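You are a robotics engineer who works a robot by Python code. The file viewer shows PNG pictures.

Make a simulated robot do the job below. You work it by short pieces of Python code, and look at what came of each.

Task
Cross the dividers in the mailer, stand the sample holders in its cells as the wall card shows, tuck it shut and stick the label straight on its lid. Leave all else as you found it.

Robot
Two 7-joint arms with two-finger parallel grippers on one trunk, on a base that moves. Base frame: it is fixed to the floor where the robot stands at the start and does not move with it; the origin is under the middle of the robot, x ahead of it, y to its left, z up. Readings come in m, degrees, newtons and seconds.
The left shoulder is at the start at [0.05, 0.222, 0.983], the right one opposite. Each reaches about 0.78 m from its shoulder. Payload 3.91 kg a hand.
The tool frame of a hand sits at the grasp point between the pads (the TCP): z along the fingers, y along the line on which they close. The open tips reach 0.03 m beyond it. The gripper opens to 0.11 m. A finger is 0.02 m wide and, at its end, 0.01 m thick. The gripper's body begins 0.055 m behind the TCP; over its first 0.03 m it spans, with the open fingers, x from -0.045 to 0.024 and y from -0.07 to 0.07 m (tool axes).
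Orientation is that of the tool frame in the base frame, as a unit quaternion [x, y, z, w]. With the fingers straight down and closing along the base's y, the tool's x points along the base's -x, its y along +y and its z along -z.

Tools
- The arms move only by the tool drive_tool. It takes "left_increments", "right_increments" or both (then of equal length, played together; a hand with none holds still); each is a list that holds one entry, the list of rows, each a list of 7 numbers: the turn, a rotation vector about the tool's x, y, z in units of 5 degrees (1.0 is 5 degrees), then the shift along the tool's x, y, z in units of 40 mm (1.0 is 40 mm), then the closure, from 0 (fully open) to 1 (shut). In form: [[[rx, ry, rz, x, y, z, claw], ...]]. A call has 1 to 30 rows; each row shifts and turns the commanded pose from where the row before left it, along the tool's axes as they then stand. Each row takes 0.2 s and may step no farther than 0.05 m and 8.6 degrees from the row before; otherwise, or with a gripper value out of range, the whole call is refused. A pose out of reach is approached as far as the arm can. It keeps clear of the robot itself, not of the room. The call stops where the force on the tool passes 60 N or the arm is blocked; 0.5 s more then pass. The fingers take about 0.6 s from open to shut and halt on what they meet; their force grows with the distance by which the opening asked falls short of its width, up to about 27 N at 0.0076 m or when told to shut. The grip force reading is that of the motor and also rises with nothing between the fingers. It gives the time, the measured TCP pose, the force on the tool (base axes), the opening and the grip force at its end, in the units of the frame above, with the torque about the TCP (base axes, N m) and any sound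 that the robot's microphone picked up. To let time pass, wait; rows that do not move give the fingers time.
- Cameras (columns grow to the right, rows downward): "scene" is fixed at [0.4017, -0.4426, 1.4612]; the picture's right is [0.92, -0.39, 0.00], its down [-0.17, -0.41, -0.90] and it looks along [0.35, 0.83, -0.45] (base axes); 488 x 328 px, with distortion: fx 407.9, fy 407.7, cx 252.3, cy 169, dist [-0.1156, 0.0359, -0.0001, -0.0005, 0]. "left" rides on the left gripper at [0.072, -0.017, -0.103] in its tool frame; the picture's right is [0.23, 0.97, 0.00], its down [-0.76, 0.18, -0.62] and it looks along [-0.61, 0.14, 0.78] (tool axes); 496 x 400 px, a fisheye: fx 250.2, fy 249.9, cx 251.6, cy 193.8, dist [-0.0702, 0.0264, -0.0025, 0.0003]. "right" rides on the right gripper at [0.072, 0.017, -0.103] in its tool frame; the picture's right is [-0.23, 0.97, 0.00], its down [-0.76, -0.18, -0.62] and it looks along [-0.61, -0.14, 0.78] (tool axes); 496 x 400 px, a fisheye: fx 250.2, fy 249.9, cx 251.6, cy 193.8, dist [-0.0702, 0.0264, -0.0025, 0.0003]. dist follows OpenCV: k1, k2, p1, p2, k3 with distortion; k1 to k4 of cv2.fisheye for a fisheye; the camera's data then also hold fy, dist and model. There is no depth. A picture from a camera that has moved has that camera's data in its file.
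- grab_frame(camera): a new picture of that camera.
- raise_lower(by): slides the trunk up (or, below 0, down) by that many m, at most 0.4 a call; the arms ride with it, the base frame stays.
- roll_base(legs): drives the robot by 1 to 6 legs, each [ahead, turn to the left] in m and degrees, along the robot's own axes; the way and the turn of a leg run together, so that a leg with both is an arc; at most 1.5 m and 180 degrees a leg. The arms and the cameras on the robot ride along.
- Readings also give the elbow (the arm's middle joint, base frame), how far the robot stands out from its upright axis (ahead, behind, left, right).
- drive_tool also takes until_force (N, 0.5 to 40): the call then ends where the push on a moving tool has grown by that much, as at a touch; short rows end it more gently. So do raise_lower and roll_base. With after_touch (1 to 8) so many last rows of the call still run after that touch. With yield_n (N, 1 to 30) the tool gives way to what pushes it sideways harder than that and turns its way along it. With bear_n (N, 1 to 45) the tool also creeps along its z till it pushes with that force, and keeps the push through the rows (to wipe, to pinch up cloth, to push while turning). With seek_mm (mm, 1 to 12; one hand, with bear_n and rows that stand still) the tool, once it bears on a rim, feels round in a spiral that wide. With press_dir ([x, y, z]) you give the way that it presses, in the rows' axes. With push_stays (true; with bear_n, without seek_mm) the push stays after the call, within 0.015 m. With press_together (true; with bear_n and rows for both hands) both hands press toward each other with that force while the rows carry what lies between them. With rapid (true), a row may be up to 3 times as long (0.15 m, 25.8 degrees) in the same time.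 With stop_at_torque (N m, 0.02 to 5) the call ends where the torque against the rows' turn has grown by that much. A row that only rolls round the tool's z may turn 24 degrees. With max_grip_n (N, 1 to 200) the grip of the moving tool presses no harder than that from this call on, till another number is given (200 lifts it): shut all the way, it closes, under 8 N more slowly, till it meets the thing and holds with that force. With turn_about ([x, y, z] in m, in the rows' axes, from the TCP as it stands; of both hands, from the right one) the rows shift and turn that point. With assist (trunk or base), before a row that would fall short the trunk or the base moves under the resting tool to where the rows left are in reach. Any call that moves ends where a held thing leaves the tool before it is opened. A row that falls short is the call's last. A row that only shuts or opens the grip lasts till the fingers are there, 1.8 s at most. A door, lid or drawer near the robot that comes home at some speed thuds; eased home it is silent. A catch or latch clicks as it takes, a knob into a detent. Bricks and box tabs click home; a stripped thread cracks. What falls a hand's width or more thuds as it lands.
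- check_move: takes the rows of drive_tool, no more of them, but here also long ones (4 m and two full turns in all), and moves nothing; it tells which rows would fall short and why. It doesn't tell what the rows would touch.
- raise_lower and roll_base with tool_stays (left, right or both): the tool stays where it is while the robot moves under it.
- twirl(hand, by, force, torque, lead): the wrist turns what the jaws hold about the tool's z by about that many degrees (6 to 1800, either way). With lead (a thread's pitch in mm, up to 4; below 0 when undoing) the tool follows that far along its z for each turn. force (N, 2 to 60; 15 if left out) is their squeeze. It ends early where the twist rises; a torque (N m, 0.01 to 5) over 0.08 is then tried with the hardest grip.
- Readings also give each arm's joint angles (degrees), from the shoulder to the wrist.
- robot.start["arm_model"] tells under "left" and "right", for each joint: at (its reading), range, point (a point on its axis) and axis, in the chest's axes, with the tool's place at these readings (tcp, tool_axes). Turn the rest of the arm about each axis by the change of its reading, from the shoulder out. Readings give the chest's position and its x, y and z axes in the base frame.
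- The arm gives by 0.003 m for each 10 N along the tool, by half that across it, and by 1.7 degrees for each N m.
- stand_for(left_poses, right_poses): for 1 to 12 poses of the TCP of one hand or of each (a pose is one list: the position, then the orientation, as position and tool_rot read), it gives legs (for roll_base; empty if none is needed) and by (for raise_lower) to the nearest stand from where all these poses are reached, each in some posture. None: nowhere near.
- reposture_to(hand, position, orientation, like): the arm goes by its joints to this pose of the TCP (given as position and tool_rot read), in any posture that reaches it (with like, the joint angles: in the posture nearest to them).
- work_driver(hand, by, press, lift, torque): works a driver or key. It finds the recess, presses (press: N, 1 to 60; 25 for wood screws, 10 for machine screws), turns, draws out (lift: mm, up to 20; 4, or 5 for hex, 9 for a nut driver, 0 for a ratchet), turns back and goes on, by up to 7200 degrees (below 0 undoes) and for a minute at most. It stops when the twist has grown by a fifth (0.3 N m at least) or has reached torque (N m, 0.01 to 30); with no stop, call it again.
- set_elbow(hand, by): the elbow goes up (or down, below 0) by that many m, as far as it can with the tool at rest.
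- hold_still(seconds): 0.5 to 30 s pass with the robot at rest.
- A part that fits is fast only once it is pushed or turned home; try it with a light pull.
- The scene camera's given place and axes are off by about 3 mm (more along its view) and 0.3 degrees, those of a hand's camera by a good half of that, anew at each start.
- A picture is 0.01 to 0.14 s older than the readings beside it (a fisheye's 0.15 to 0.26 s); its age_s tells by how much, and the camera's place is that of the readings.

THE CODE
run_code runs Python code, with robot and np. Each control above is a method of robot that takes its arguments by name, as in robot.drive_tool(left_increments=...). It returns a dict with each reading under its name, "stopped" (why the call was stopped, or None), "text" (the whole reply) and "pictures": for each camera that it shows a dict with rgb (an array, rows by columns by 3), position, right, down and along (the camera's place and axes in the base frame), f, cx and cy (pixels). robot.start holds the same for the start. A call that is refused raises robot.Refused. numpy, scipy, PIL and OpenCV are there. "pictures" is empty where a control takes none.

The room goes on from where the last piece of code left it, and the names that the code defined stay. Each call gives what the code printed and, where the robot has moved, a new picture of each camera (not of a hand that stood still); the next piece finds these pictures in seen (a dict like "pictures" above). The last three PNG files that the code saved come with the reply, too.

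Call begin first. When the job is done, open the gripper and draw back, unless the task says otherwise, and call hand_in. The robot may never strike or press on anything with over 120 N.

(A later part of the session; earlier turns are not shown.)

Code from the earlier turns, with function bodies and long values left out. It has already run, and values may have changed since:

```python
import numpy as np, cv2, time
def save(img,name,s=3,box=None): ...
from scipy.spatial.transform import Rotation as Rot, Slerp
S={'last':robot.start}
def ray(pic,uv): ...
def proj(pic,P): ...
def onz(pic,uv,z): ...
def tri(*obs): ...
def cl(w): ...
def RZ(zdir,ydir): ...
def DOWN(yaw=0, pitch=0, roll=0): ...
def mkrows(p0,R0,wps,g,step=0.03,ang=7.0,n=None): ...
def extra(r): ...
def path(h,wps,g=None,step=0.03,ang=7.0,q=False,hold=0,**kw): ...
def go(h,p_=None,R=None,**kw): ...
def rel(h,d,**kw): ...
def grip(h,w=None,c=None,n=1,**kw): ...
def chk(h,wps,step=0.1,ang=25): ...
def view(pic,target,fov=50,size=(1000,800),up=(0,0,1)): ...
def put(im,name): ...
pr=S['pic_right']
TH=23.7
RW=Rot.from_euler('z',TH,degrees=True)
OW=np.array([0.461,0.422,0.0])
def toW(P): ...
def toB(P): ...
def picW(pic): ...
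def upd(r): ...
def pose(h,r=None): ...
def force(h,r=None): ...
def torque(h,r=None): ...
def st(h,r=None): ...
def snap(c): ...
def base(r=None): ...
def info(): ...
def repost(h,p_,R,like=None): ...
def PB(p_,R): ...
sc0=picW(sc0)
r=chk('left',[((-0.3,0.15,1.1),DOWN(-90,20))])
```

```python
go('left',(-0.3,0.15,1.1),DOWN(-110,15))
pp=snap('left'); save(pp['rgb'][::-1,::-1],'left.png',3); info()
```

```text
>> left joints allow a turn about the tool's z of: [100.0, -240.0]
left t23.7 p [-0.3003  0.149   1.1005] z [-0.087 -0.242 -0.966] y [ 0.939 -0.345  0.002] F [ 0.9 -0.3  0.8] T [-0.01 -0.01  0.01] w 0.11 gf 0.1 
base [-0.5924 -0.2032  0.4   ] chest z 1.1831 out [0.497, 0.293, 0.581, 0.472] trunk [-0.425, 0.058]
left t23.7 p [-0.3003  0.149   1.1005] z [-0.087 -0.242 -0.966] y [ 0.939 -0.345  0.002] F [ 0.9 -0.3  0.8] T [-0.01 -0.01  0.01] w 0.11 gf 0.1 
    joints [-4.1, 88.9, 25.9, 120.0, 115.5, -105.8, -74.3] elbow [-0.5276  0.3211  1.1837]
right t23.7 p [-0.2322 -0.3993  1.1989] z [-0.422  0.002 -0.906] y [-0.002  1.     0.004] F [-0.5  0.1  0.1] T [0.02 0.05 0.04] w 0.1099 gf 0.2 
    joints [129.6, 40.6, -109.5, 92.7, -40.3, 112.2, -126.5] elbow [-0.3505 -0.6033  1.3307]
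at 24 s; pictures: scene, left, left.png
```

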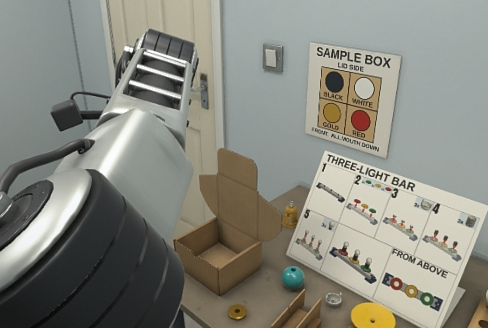

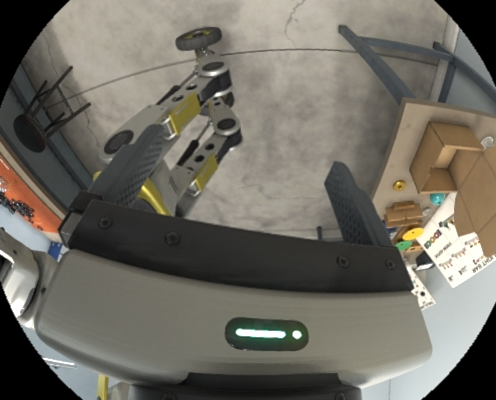

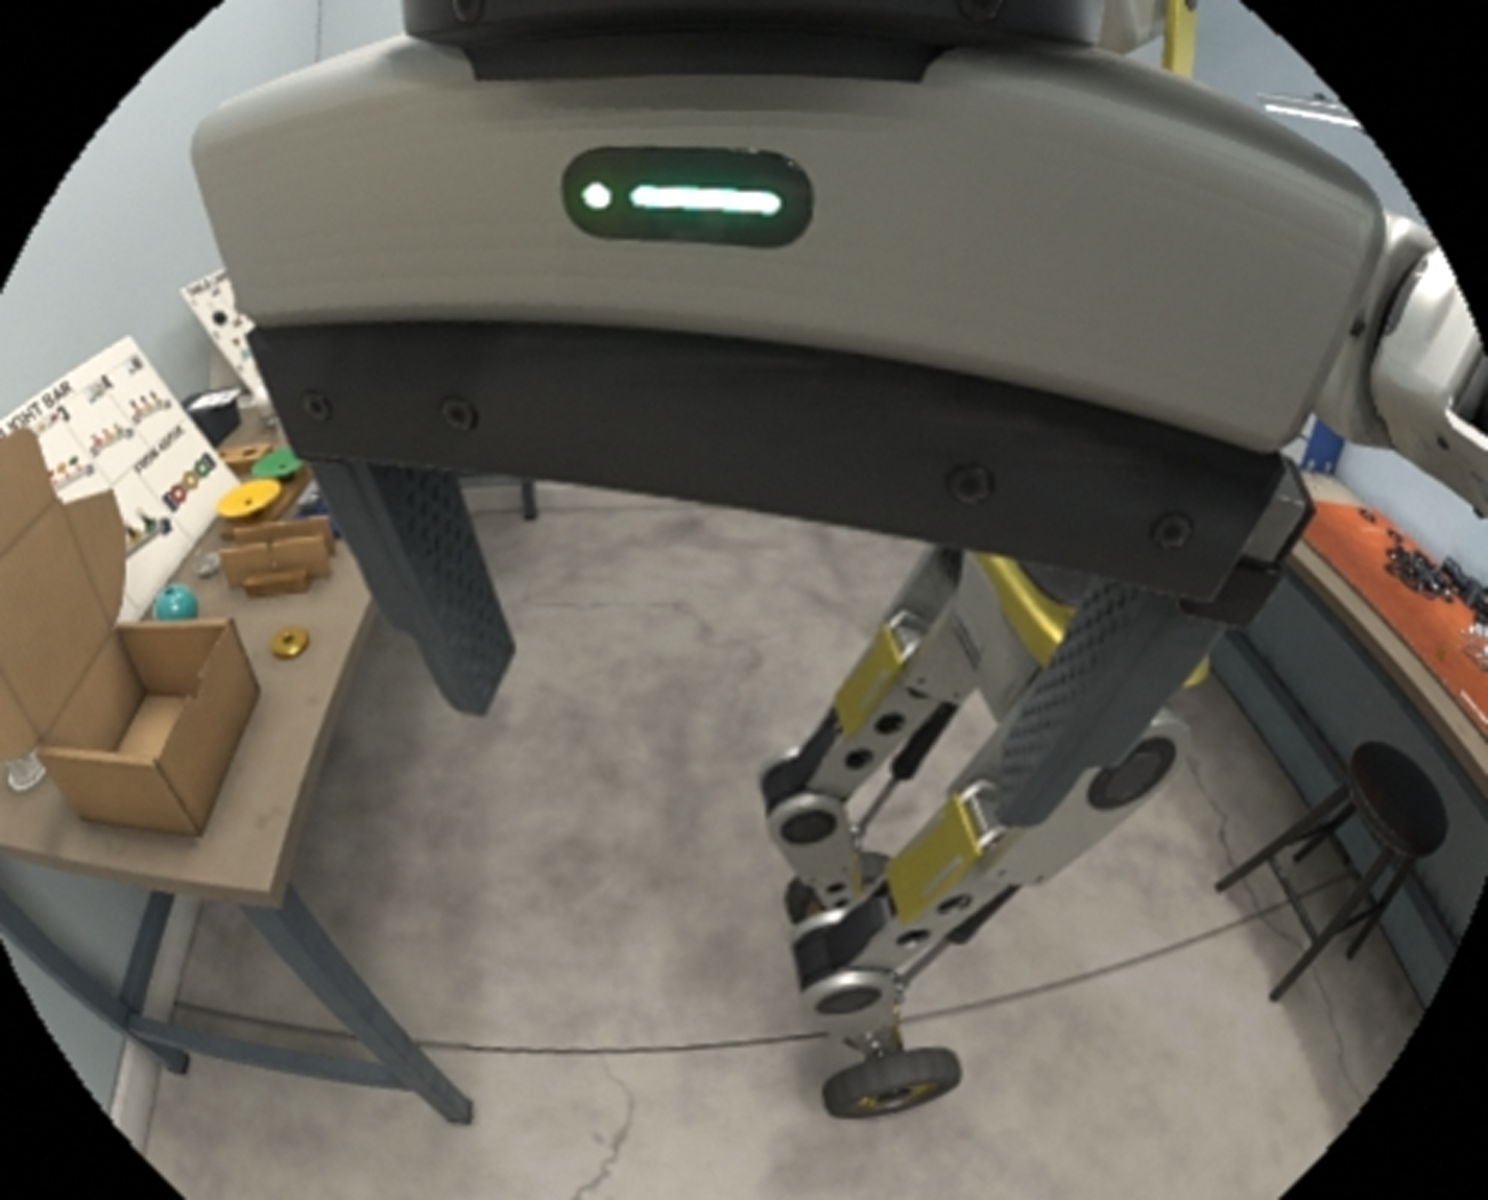

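```python
def onp(pic,uv,ax,val):
    d=ray(pic,uv); o=np.array(pic['position'])
    if d.ndim==1: return o+d*(val-o[ax])/d[ax]
    return o+d*((val-o[ax])/d[:,ax])[:,None]
pl=S['pic_left']
print('knee,thigh,hip (left leg)',onp(pl,[(231,75),(200,108),(170,135)],1,-0.09))
print('right leg',onp(pl,[(242,135),(200,190),(182,215)],1,-0.32))
print('belly',onp(pl,[(170,212),(160,190)],1,-0.2))
AM=robot.start['arm_model']
def fk(h,q):
    m=AM[h]; R=Rot.identity(); t=np.zeros(3); pts=[]; axs=[]
    for i in range(7):
        a=np.array(m['axis'][i]); a=a/np.linalg.norm(a); pt=np.array(m['point'][i])
        pts.append(R.apply(pt)+t); axs.append(R.apply(a))
        Ri=Rot.from_rotvec(a*np.radians(q[i]-m['at'][i]))
        t=t+R.apply(pt-Ri.apply(pt)); R=R*Ri
    T=Rot.from_matrix(np.array(m['tool_axes']).T)
    return R.apply(m['tcp'])+t,R*T,np.array(pts),np.array(axs)
def chestW(b=None,z=None):
    if b is None:
        r=S['last']; c=toW(r['chest position']); Rc=RW.inv()*Rot.from_matrix(np.array(r['chest axes']).T)
    else:
        c=np.array([b[0],b[1],z]); Rc=Rot.from_euler('z',b[2],degrees=True)
    return c,Rc
from scipy.optimize import least_squares
def ik(h,p_,R,q0,b=None,z=None,margin=3):
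    c,Rc=chestW(b,z); pc=Rc.inv().apply(np.array(p_)-c); Rl=Rc.inv()*R
    rg=np.array(AM[h]['range']); lo=rg[:,0]+margin; hi=rg[:,1]-margin
    q0=np.clip(np.array(q0,float),lo+.01,hi-.01); q=q0.copy()
    for it in range(120):
        a,B,pts,axs=fk(h,q)
        e=np.r_[pc-a,0.3*(Rl*B.inv()).as_rotvec()]
        if np.linalg.norm(e)<3e-4: break
        J=np.r_[np.cross(axs,a-pts).T,0.3*axs.T]
        for _ in range(3):
            dq=J.T@np.linalg.solve(J@J.T+1e-4*np.eye(6),e)
            bad=((q>=hi)&(dq>0))|((q<=lo)&(dq<0))
            if not bad.any(): break
            J[:,bad]=0
        dq=np.degrees(dq); dq*=min(1,15/max(1e-9,np.abs(dq).max()))
        q=np.clip(q+dq,lo,hi)
    a,B,pts,axs=fk(h,q)
    return q,np.linalg.norm(pc-a),np.degrees((Rl*B.inv()).magnitude()),Rc.apply(pts)+c
for h in ('left','right'):
    a,B,pts,_=fk(h,S['last'][h+'_joint angles']); c,Rc=chestW(); print(Rc.apply(a)+c,pose(h)[0],(Rc*B*pose(h)[1].inv()).magnitude())
    for q in ([0,0,0,2,0,0,0],[4.7,109.4,10.5,122.3,114.5,-92,33.7],[4.7,109.4,-10.5,122.3,-114.5,-92,-33.7],[4.7,109.4,-10.5,122.3,-114.5,92,-33.7]):
        a,B,pts,_=fk(h,q); print('  ',h,q,a,B.as_matrix()[:,2].round(2),B.as_matrix()[:,0].round(2),pts[3])
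```

```text
knee,thigh,hip (left leg) [[-0.435  -0.09    0.4418]
 [-0.4963 -0.09    0.6321]
 [-0.5517 -0.09    0.7373]]
right leg [[-0.431  -0.32    0.4814]
 [-0.5415 -0.32    0.7292]
 [-0.5817 -0.32    0.8195]]
belly [[-0.5523 -0.2     0.8875]
 [-0.6007 -0.2     0.8192]]
[-0.301   0.1508  1.0999] [-0.3003  0.149   1.1005] 0.0010663844600155232
   left [0, 0, 0, 2, 0, 0, 0] [ 0.0666  0.2221 -0.7762] [ 0.04  0.   -1.  ] [-1.    0.   -0.04] [ 0.07    0.2222 -0.2977]
   left [4.7, 109.4, 10.5, 122.3, 114.5, -92, 33.7] [ 0.3106  0.357  -0.0678] [ 0. -0. -1.] [-1.  0. -0.] [0.0612 0.5018 0.1036]
   left [4.7, 109.4, -10.5, 122.3, -114.5, -92, -33.7] [0.2907 0.2717 0.1741] [-0.14 -0.63  0.77] [-0.99  0.05 -0.14] [0.0617 0.5042 0.0967]
   left [4.7, 109.4, -10.5, 122.3, -114.5, 92, -33.7] [ 0.3343  0.5151 -0.1141] [ 0.08  0.66 -0.75] [ 0.43 -0.7  -0.57] [0.0617 0.5042 0.0967]
[-0.2331 -0.3976  1.1995] [-0.2322 -0.3993  1.1989] 0.003271224587549146
   right [0, 0, 0, 2, 0, 0, 0] [ 0.0664 -0.2222 -0.776 ] [ 0.03 -0.   -1.  ] [-1.   -0.   -0.03] [ 0.07   -0.2222 -0.2976]
   right [4.7, 109.4, 10.5, 122.3, 114.5, -92, 33.7] [ 0.3105 -0.3571 -0.0678] [ 0.  0. -1.] [-1. -0. -0.] [ 0.0612 -0.5017  0.1036]
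   right [4.7, 109.4, -10.5, 122.3, -114.5, -92, -33.7] [ 0.2905 -0.2716  0.1741] [-0.14  0.63  0.77] [-0.99 -0.05 -0.14] [ 0.0618 -0.5041  0.0967]
   right [4.7, 109.4, -10.5, 122.3, -114.5, 92, -33.7] [ 0.3342 -0.5151 -0.1141] [ 0.08 -0.66 -0.75] [ 0.43  0.7  -0.57] [ 0.0618 -0.5041  0.0967]
at 24 s; pictures: none, as the robot has not moved
```

```python
Q0=[4.7,109.4,10.5,122.3,114.5,-92,33.7]
go('left',(-0.25,0.1,1.17),DOWN(0,0))
repost('right',(-0.25,-0.52,1.17),DOWN(0,0),like=Q0)
r=upd(robot.roll_base(legs=[[0.28,0]])); extra(r); info()
```

```text
>> left joints allow a turn about the tool's z of: [220.0, -150.0]
left t27.4 p [-0.2491  0.1006  1.1701] z [-0.004  0.003 -1.   ] y [-0.002  1.     0.003] F [-0.2  0.3  0.2] T [ 0.03  0.03 -0.01] w 0.11 gf 0.0 
right t33.5 p [-0.2509 -0.5211  1.1702] z [ 0.002 -0.    -1.   ] y [-0.004  1.    -0.   ] F [-1.   1.4  0.8] T [-0.01  0.    0.01] w 0.1099 gf 0.0 
    joints [-8.0, 123.6, 25.5, 113.6, 126.5, -89.5, 33.5] elbow [-0.4987 -0.6654  1.3515]
base [-0.314  -0.2021 -0.2   ] chest z 1.1822 out [0.391, 0.293, 0.529, 0.54] trunk [-0.425, 0.057]
left t35.7 p [0.0318 0.0976 1.1705] z [-0.003  0.003 -1.   ] y [0.007 1.    0.003] F [ 0.4 -0.8 -0.1] T [0.01 0.05 0.  ] w 0.11 gf 0.0 
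    joints [-9.6, 127.1, 26.7, 114.3, 128.9, -86.9, 35.0] elbow [-0.2098  0.2546  1.3646]
right t35.7 p [ 0.0289 -0.5217  1.1702] z [ 0.     0.002 -1.   ] y [0.005 1.    0.002] F [-0.3  0.6  0.1] T [-0.02  0.01  0.02] w 0.1099 gf 0.1 
    joints [-8.0, 123.6, 25.5, 113.7, 126.5, -89.4, 33.5] elbow [-0.2207 -0.6666  1.3505]
at 36 s; pictures: scene, right, left
```

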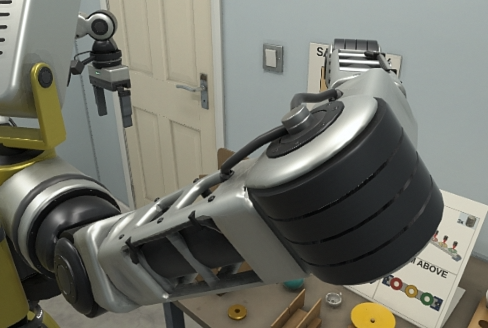

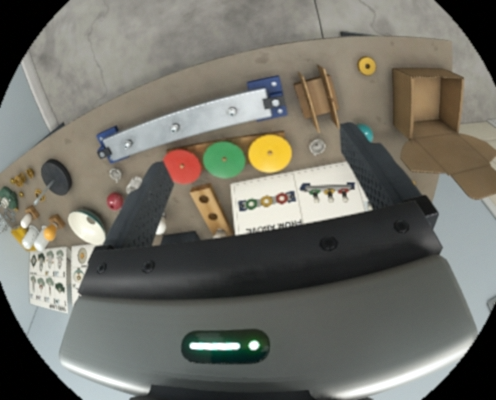

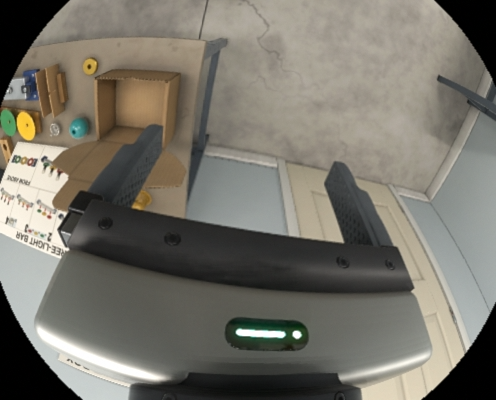

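```python
A1=S['pic_left']; A2=S['pic_right']
chk('left',[((0.33,0.05,1.2),DOWN(-60,15))])
chk('right',[((0.33,-0.62,1.2),DOWN(10,15))])
```

```text
left hand would fall short: row 4 (row 4: joint 1, 2 at its end (1 is at the shoulder); short by 0.066 m and 13.0 degrees; no clear posture reaches the last pose from here; it does with the base 0.1 m ahead and 0.0 to the left; it does with the tool turned by [23.0, -17.0, 8.0] degrees about the base axes; with assist the robot looks for a place from which the rows are in reach)
right hand would fall short: row 4 (row 4: joint 2 at its end (1 is at the shoulder); short by 0.046 m and 2.0 degrees; no clear posture reaches the last pose from here; it does with the base 0.1 m ahead and 0.0 to the left; it does with the tool turned by [17.0, -25.0, 0.0] degrees about the base axes; with assist the robot looks for a place from which the rows are in reach)
at 36 s; pictures: scene
```

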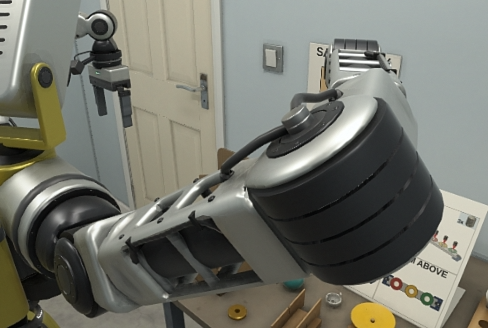

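```python
r=upd(robot.roll_base(legs=[[0.09,0]])); extra(r); print(r['stopped'],base())
a=chk('left',[((0.3,0.05,1.16),DOWN(-60,15))])
b=chk('right',[((0.33,-0.62,1.16),DOWN(10,15))])
if 'every row' in a['text']: go('left',(0.3,0.05,1.16),DOWN(-60,15))
if 'every row' in b['text']: go('right',(0.33,-0.62,1.16),DOWN(10,15))
A3=snap('left'); A4=snap('right')
save(A3['rgb'][::-1,::-1],'left.png',3); save(A4['rgb'][::-1,::-1],'right.png',3); info()
```

```text
>> stops so far: 1
   >> stopped in leg 1: the robot was blocked (the scanner: something stands in the base's way); the commanded pose is now the measured one
stopped in leg 1: the robot was blocked (the scanner: something stands in the base's way); the commanded pose is now the measured one [-0.2378 -0.2025 -0.4   ]
every row is in reach
every row is in reach
   >> left joints allow a turn about the tool's z of: [140.0, -210.0]
   >> stops so far: 1
left t42.2 p [0.3005 0.051  1.1598] z [ 0.127 -0.226 -0.966] y [ 0.869  0.496 -0.002] F [-0.2  0.4  0.7] T [ 0.02 -0.04 -0.06] w 0.11 gf 0.1 
   >> right joints allow a turn about the tool's z of: [190.0, -160.0]
   >> stops so far: 1
right t44.4 p [ 0.3312 -0.6186  1.1604] z [ 0.249  0.048 -0.967] y [-0.177  0.984  0.004] F [-0.5 -0.9  0.1] T [0.02 0.   0.  ] w 0.1099 gf 0.1 
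base [-0.2377 -0.2026 -0.4   ] chest z 1.1835 out [0.605, 0.293, 0.466, 0.489] trunk [-0.425, 0.057]
left t44.4 p [0.3002 0.0516 1.16  ] z [ 0.132 -0.227 -0.965] y [0.865 0.501 0.   ] F [ 0.3 -0.3 -0.5] T [ 0.01  0.02 -0.02] w 0.11 gf 0.0 
    joints [-48.8, 141.9, 50.2, 72.3, 132.3, -77.7, -37.9] elbow [0.0008 0.1902 1.3318]
right t44.4 p [ 0.3312 -0.6186  1.1604] z [ 0.249  0.048 -0.967] y [-0.177  0.984  0.004] F [-0.5 -0.9  0.1] T [0.02 0.   0.  ] w 0.1099 gf 0.1 
    joints [-49.4, 139.0, 39.1, 53.9, 128.7, -77.3, -10.6] elbow [-0.0038 -0.6135  1.3266]
at 44 s; pictures: scene, right, left, left.png, right.png
```

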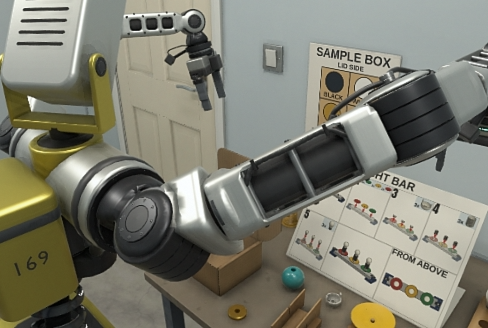

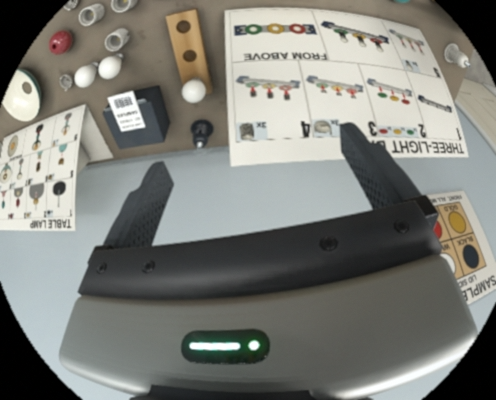

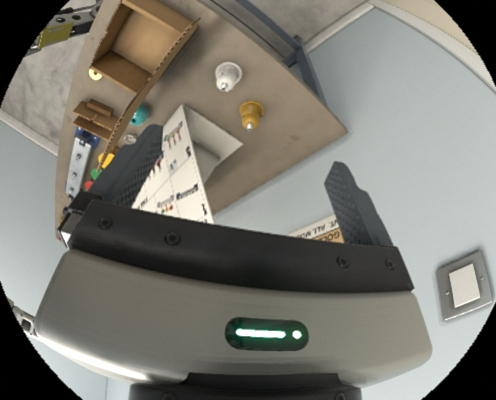

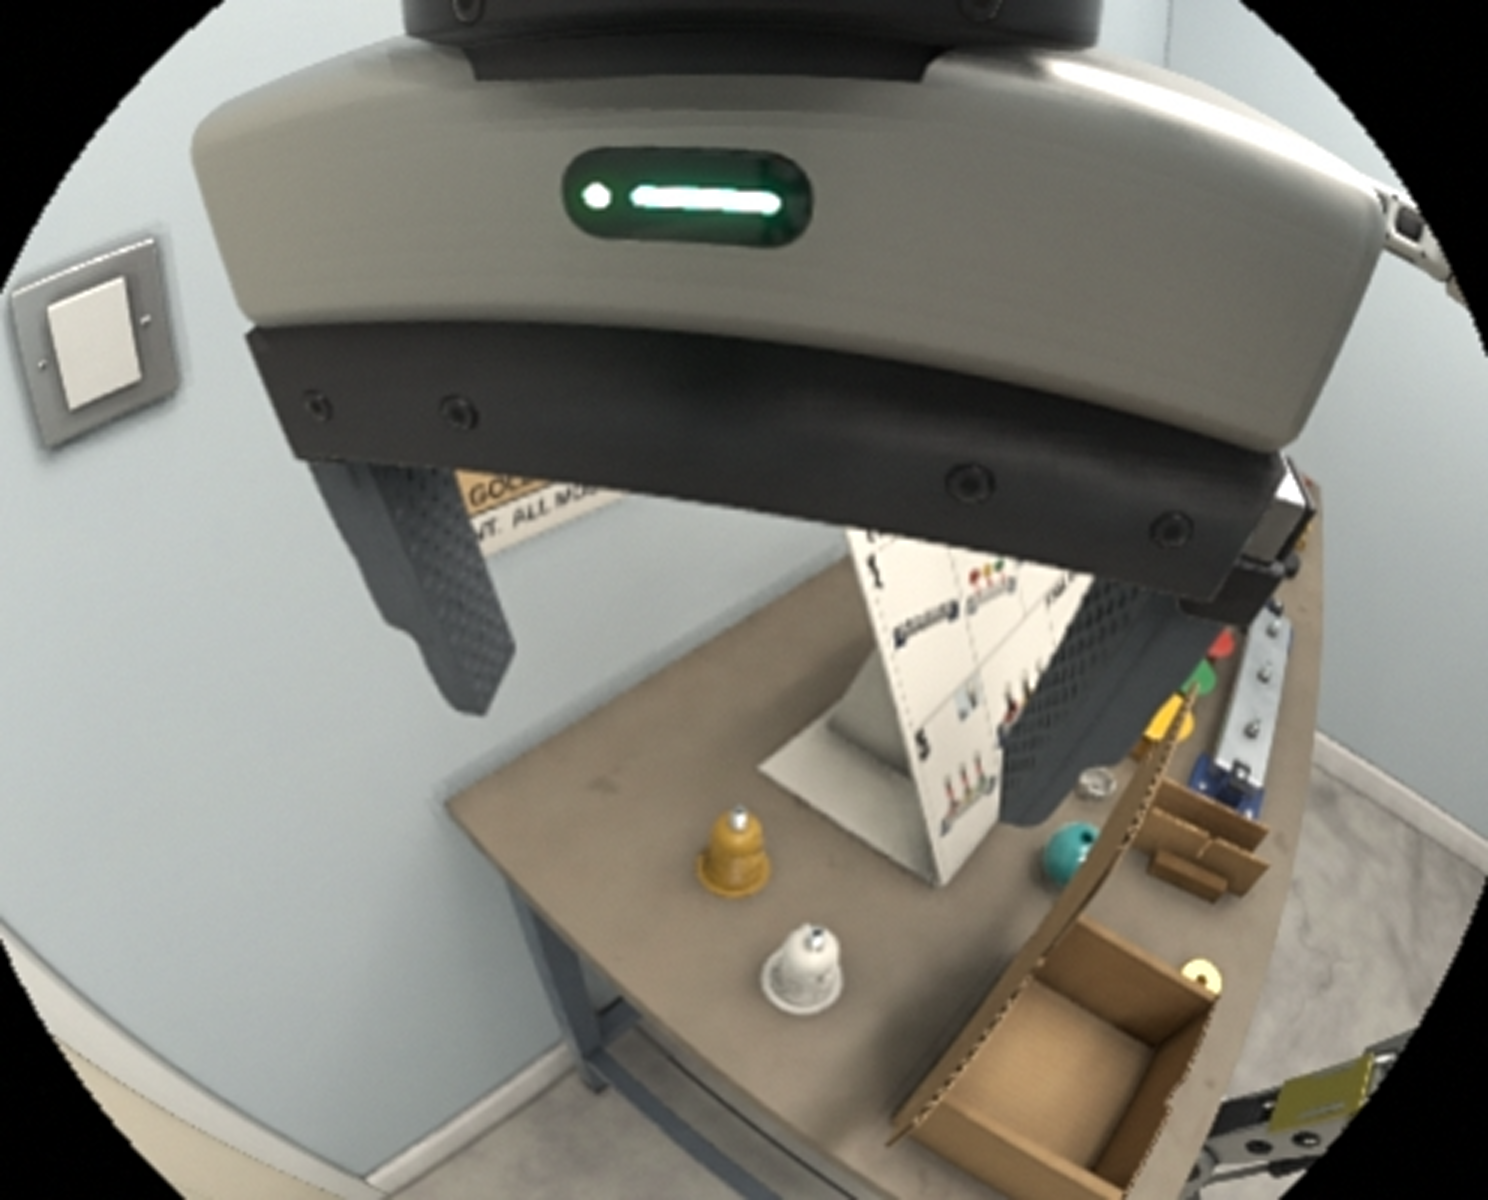

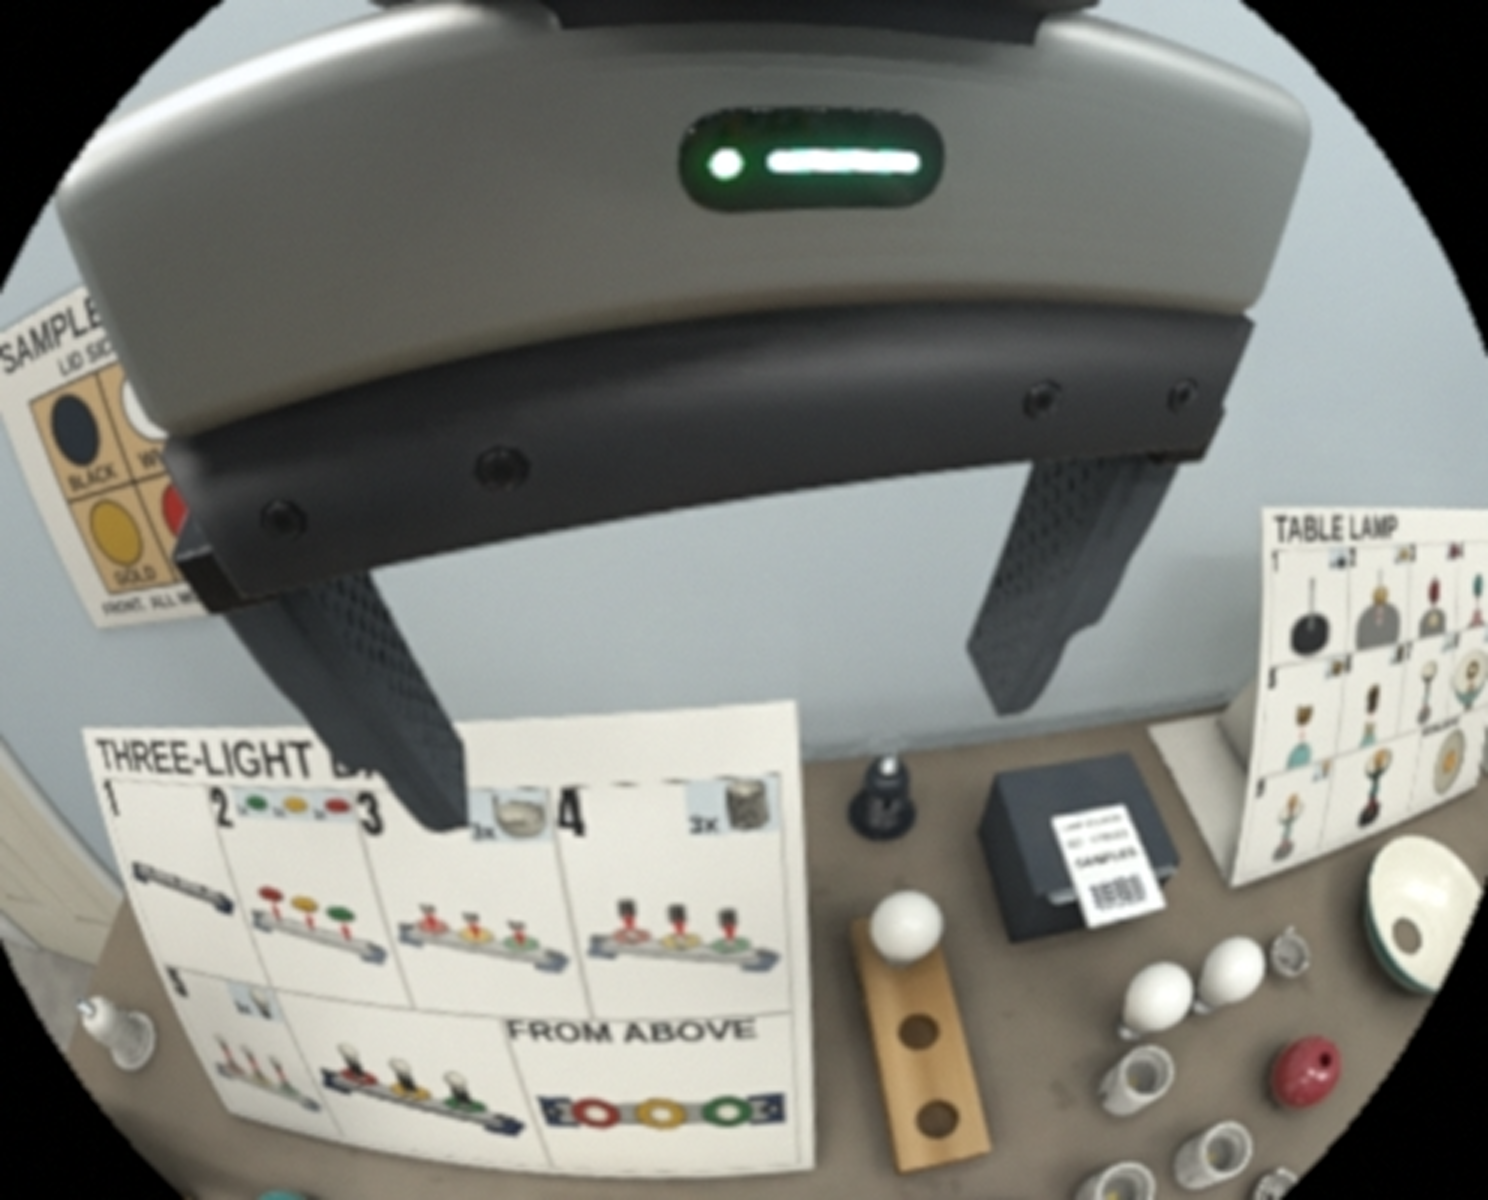

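```python
print('gold',onz(A3,(251,111),0.745),'white',onz(A3,(228,75),0.745),'black',onz(A4,(202,128),0.745))
a=chk('right',[((0.3,-0.8,1.16),DOWN(-45,25))])
if 'every row' in a['text']: go('right',(0.3,-0.8,1.16),DOWN(-45,25))
A5=snap('right'); save(A5['rgb'][::-1,::-1],'right.png',3)
```

```text
gold [ 0.4447 -0.1427  0.745 ] white [ 0.3411 -0.104   0.745 ] black [ 0.605  -0.7307  0.745 ]
every row is in reach
   >> right joints allow a turn about the tool's z of: [150.0, -200.0]
   >> stops so far: 1
right t46.7 p [ 0.2993 -0.8016  1.1617] z [ 0.303 -0.306 -0.902] y [0.711 0.703 0.001] F [ 0.1 -1.  -0.2] T [ 0.01 -0.01 -0.01] w 0.1099 gf 0.2
at 47 s; pictures: scene, right, right.png
```

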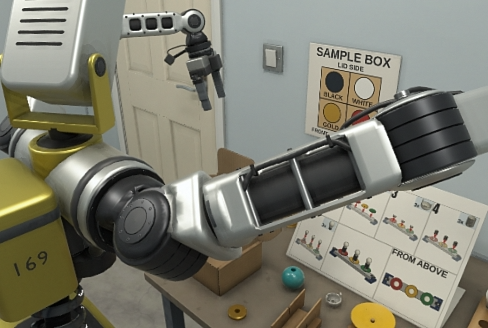

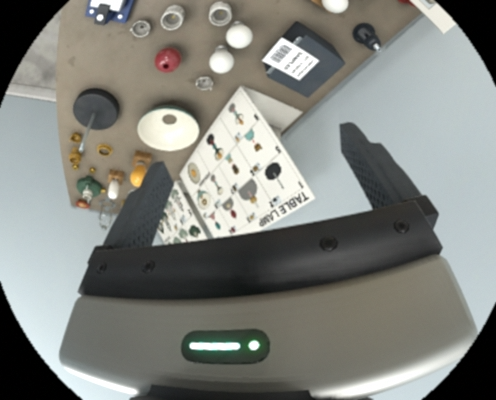

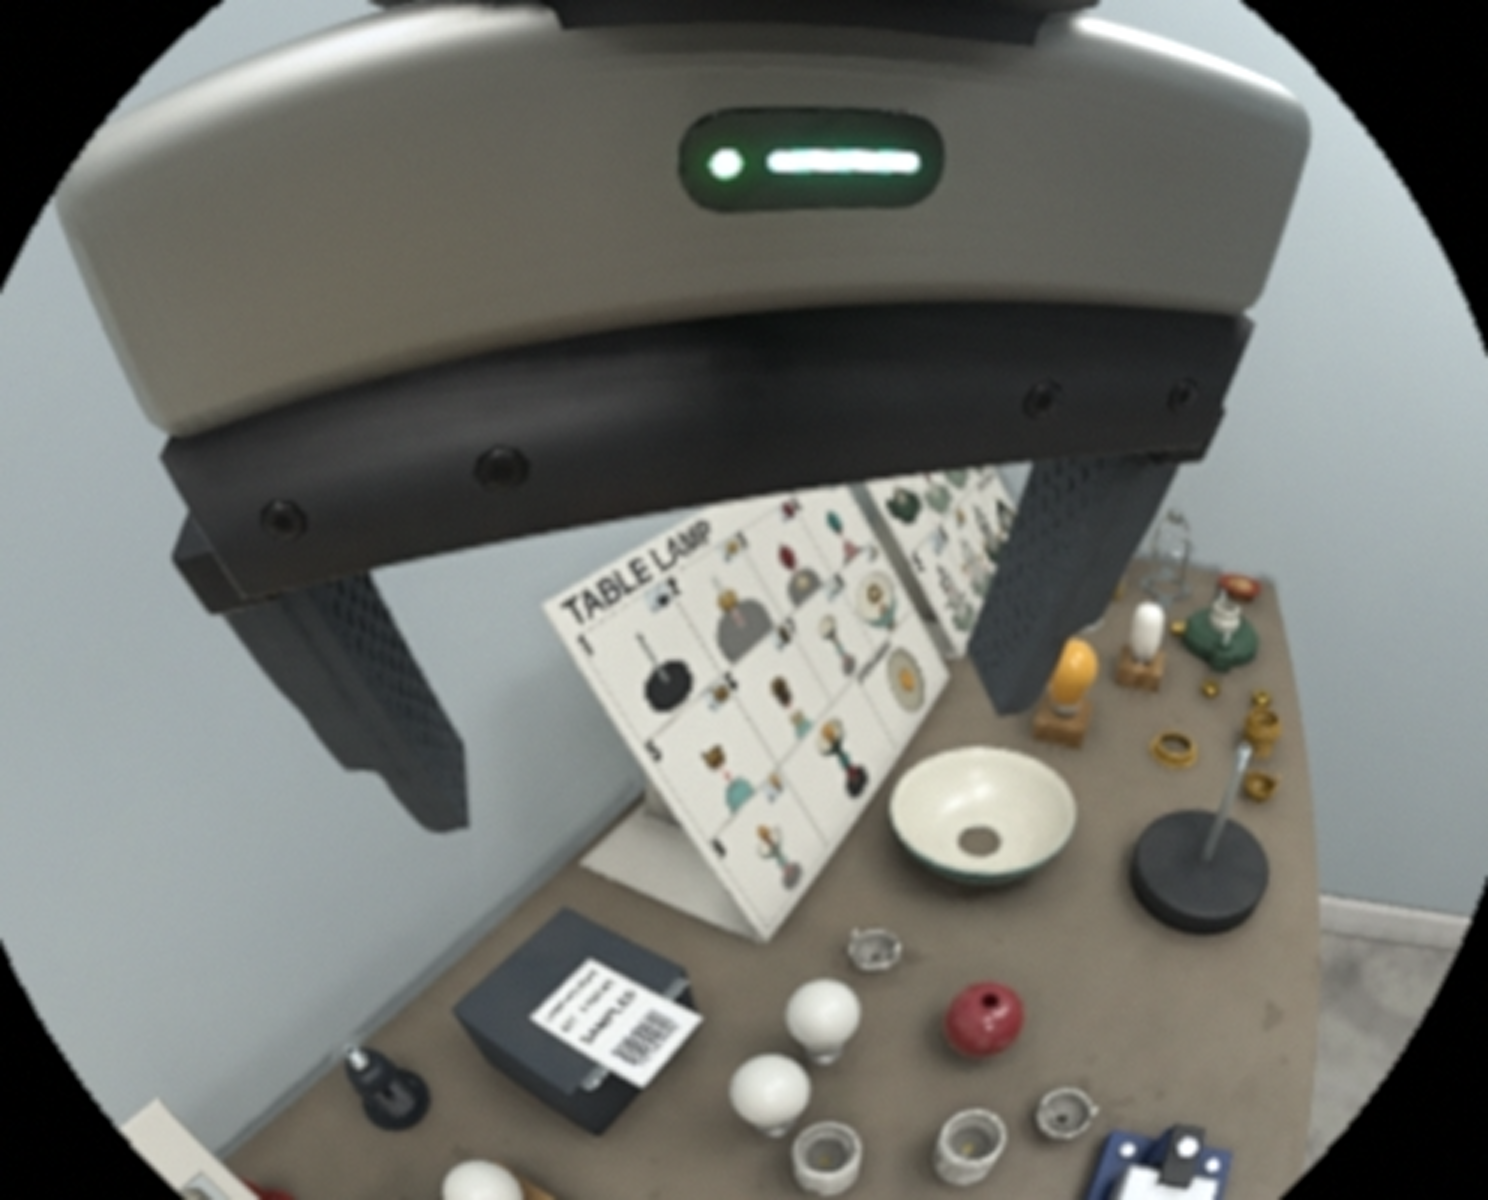

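```python
print('red',onz(A5,(405,2),0.745))
for tgt in [((0.36,-0.8,1.14),DOWN(45,15)),((0.34,-0.78,1.14),DOWN(45,15))]:
    a=chk('right',[tgt])
    if 'every row' in a['text']: go('right',*tgt); break
A6=snap('right'); save(A6['rgb'][::-1,::-1],'right.png',3)
```

```text
red [ 0.6093 -0.5885  0.745 ]
right hand would fall short: row 2, 3, 4 (row 2: joint 1 at its end (1 is at the shoulder); short by 0.01 m and 14.0 degrees; no clear posture reaches the last pose from here; it does with the base 0.2 m ahead and 0.0 to the left; with assist the robot looks for a place from which the rows are in reach)
right hand would fall short: row 2, 3, 4 (row 2: joint 1 at its end (1 is at the shoulder); short by 0.002 m and 3.0 degrees; no clear posture reaches the last pose from here; it does with the base 0.2 m ahead and 0.0 to the left; with assist the robot looks for a place from which the rows are in reach)
at 47 s; pictures: scene, right.png
```

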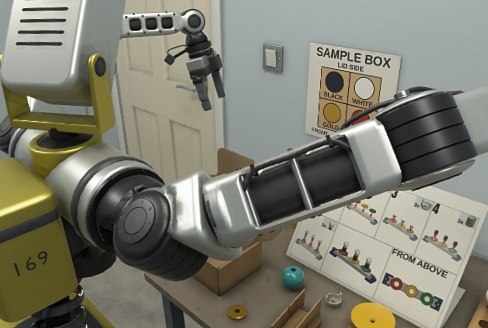

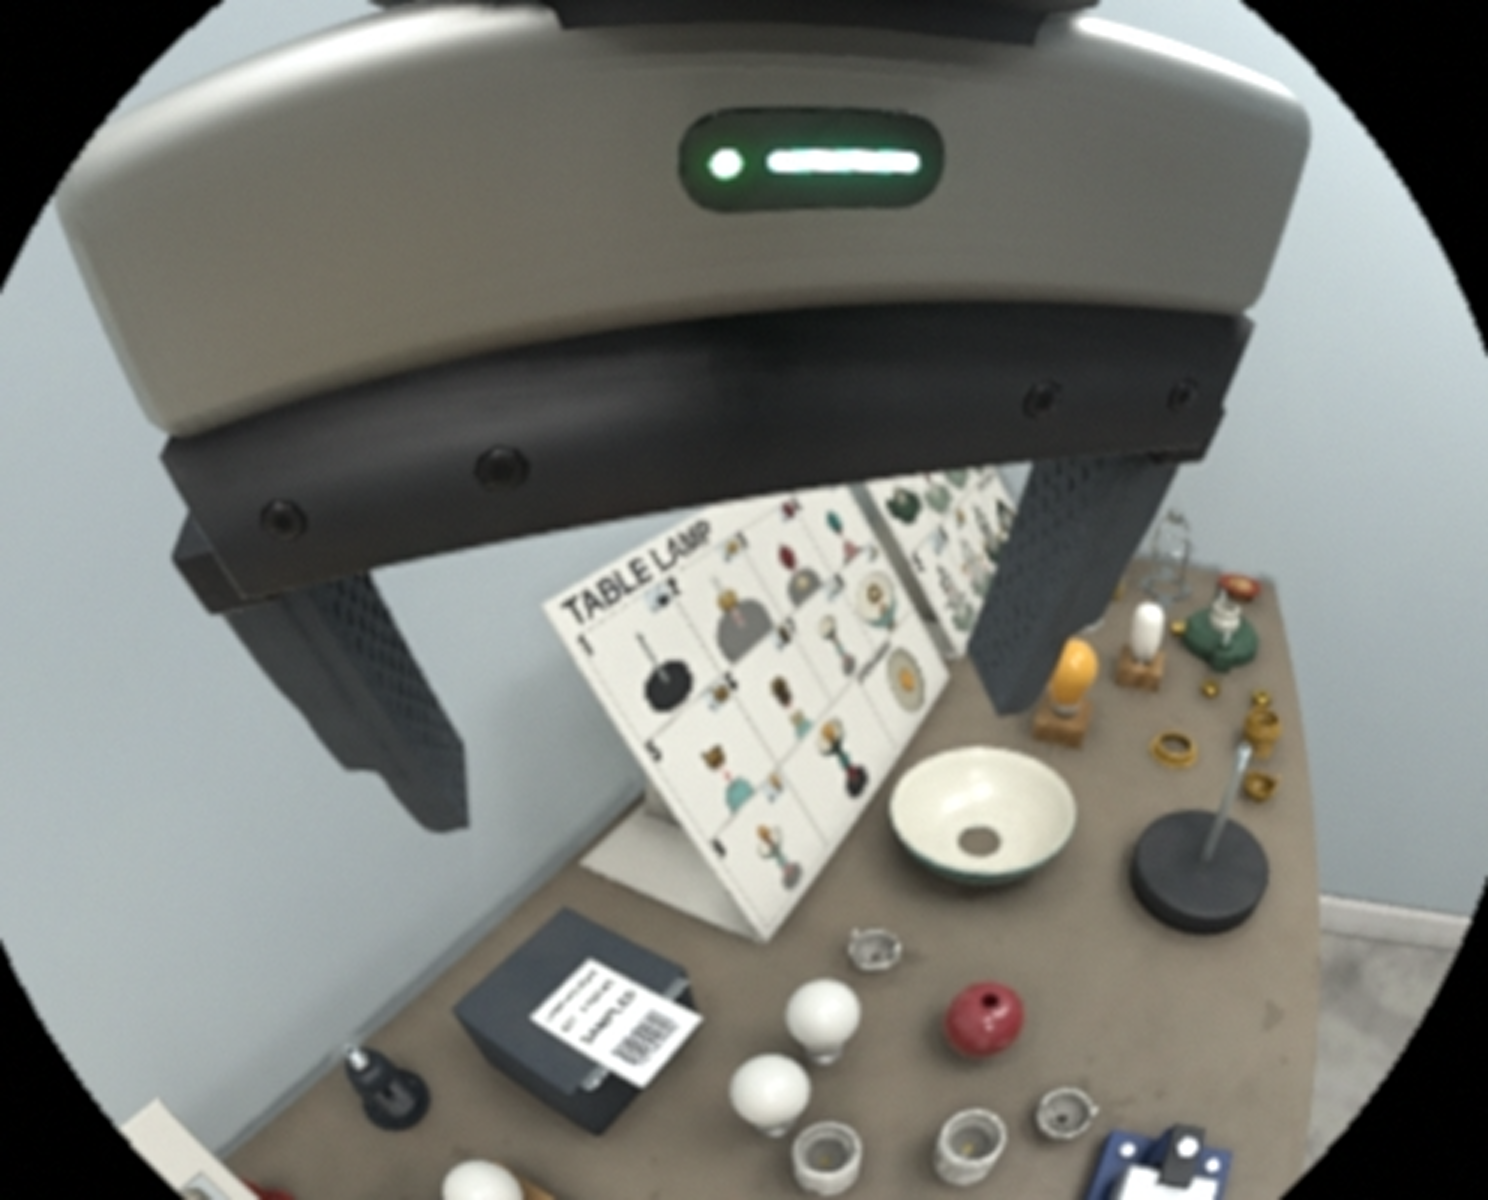

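```python
def trygo(h,*tgts,**kw):
    for tgt in tgts:
        a=chk(h,[tgt])
        if 'every row' in a['text']: return go(h,*tgt,**kw)
    print('NOT MOVED')
trygo('right',((0.32,-0.8,1.1),DOWN(30,20)),((0.3,-0.8,1.12),DOWN(25,20)),((0.3,-0.8,1.14),DOWN(10,20)))
A6=snap('right'); save(A6['rgb'][::-1,::-1],'right.png',3)
```

```text
right hand would fall short: row 3, 4 (row 3: joint 1, 5 at its end (1 is at the shoulder); short by 0.006 m and 6.0 degrees; no clear posture reaches the last pose from here; it does with the base 0.2 m ahead and 0.0 to the left; it does with the tool turned by [-17.0, -23.0, -10.0] degrees about the base axes; with assist the robot looks for a place from which the rows are in reach)
right hand would fall short: row 3 (row 3: joint 1 at its end (1 is at the shoulder); short by 0.009 m and 15.0 degrees; no clear posture reaches the last pose from here; it does with the base 0.1 m ahead and 0.0 to the left; it does with the tool turned by [-19.0, -21.0, -10.0] degrees about the base axes; with assist the robot looks for a place from which the rows are in reach)
right hand would fall short: row 3 (row 3: joint 1, 5 at its end (1 is at the shoulder); short by 0.002 m and 3.0 degrees; the last pose is in reach with the trunk moved by 0.05 m; with assist the robot looks for a place from which the rows are in reach)
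NOT MOVED
at 47 s; pictures: scene, right.png
```

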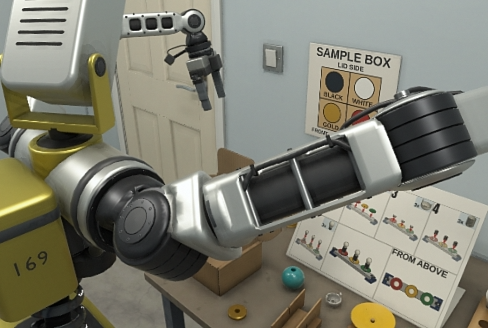

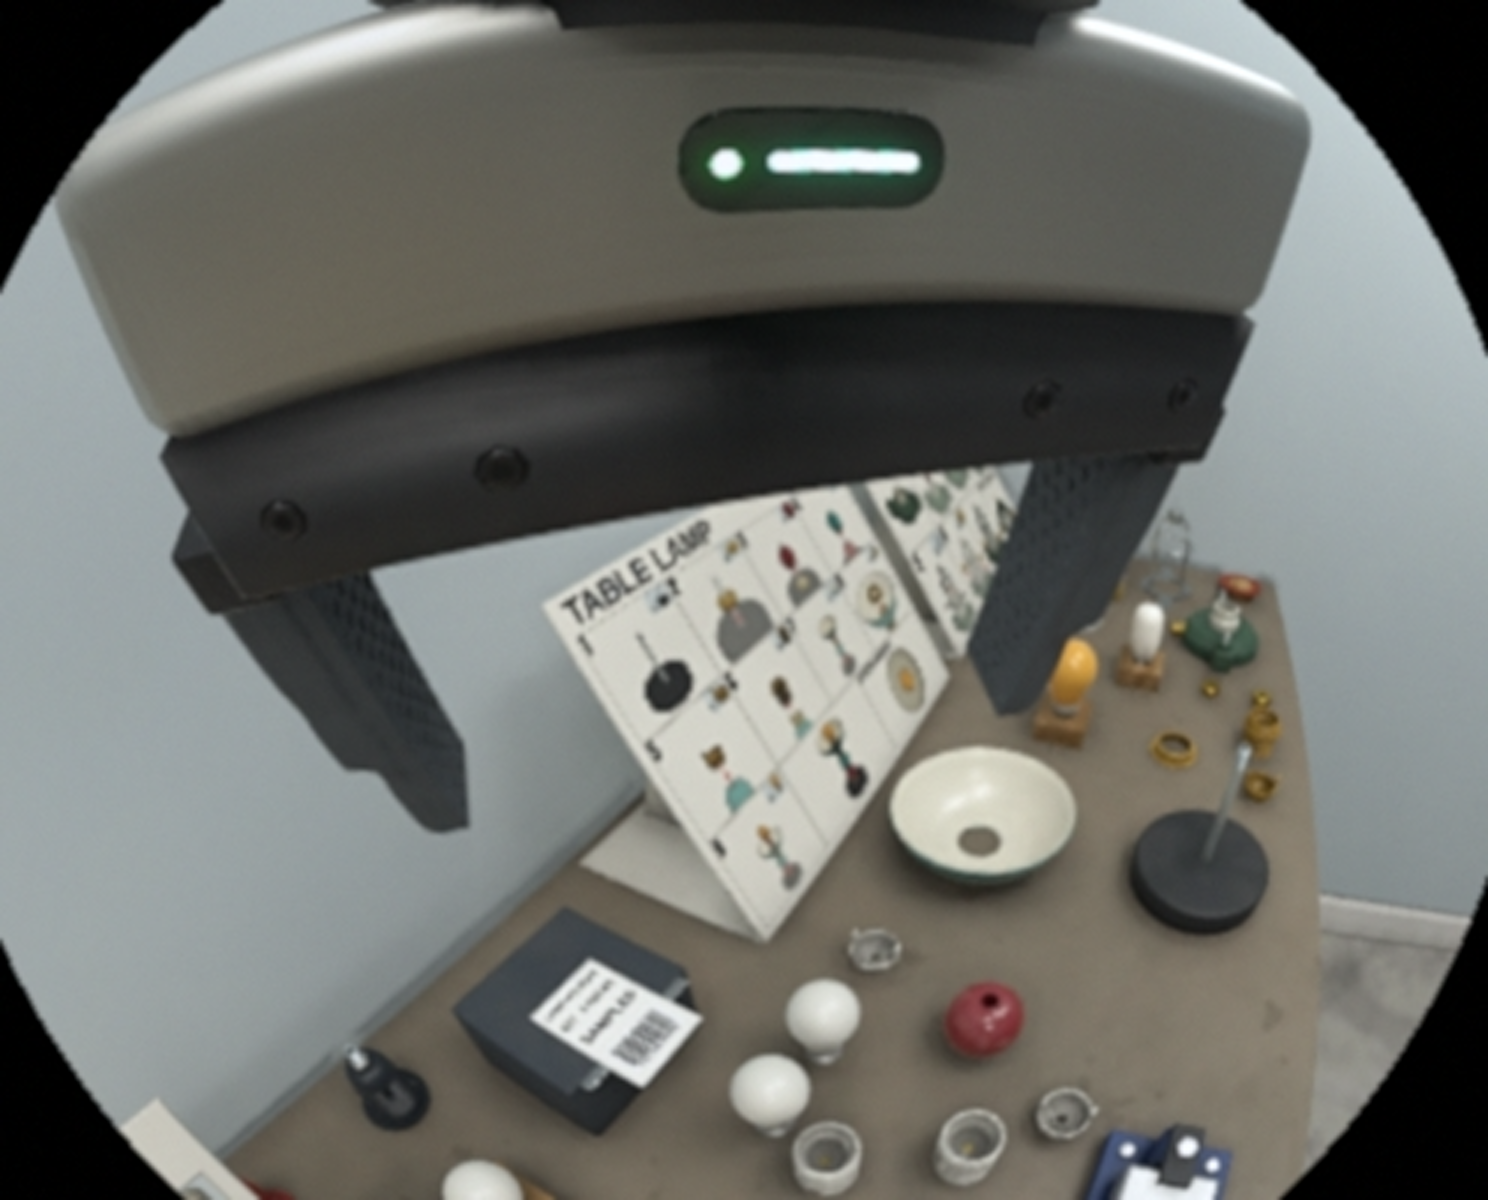

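```python
trygo('right',((0.27,-0.8,1.08),DOWN(20,20)),((0.24,-0.8,1.08),DOWN(20,20)),((0.22,-0.78,1.1),DOWN(10,15)))
A6=snap('right'); save(A6['rgb'][::-1,::-1],'right.png',3); info()
```

```text
every row is in reach
   >> right joints allow a turn about the tool's z of: [230.0, -120.0]
   >> stops so far: 1
right t49.1 p [ 0.2717 -0.7989  1.0791] z [ 0.315  0.121 -0.941] y [-0.347  0.938  0.004] F [ 0.4 -0.2  0.5] T [0.01 0.03 0.02] w 0.1099 gf 0.1 
base [-0.2377 -0.2026 -0.4   ] chest z 1.1835 out [0.605, 0.293, 0.466, 0.673] trunk [-0.425, 0.057]
left t49.1 p [0.2996 0.0509 1.1606] z [ 0.132 -0.227 -0.965] y [0.866 0.5   0.001] F [-0.3  0.3  0. ] T [-0.01 -0.01 -0.01] w 0.11 gf 0.0 
    joints [-48.8, 141.9, 50.2, 72.3, 132.3, -77.8, -37.9] elbow [0.0008 0.1902 1.3318]
right t49.1 p [ 0.2717 -0.7989  1.0791] z [ 0.315  0.121 -0.941] y [-0.347  0.938  0.004] F [ 0.4 -0.2  0.5] T [0.01 0.03 0.02] w 0.1099 gf 0.1 
    joints [-61.9, 122.5, 43.3, 35.3, 131.9, -76.9, -50.7] elbow [-0.0305 -0.6699  1.2515]
at 49 s; pictures: scene, right, right.png
```

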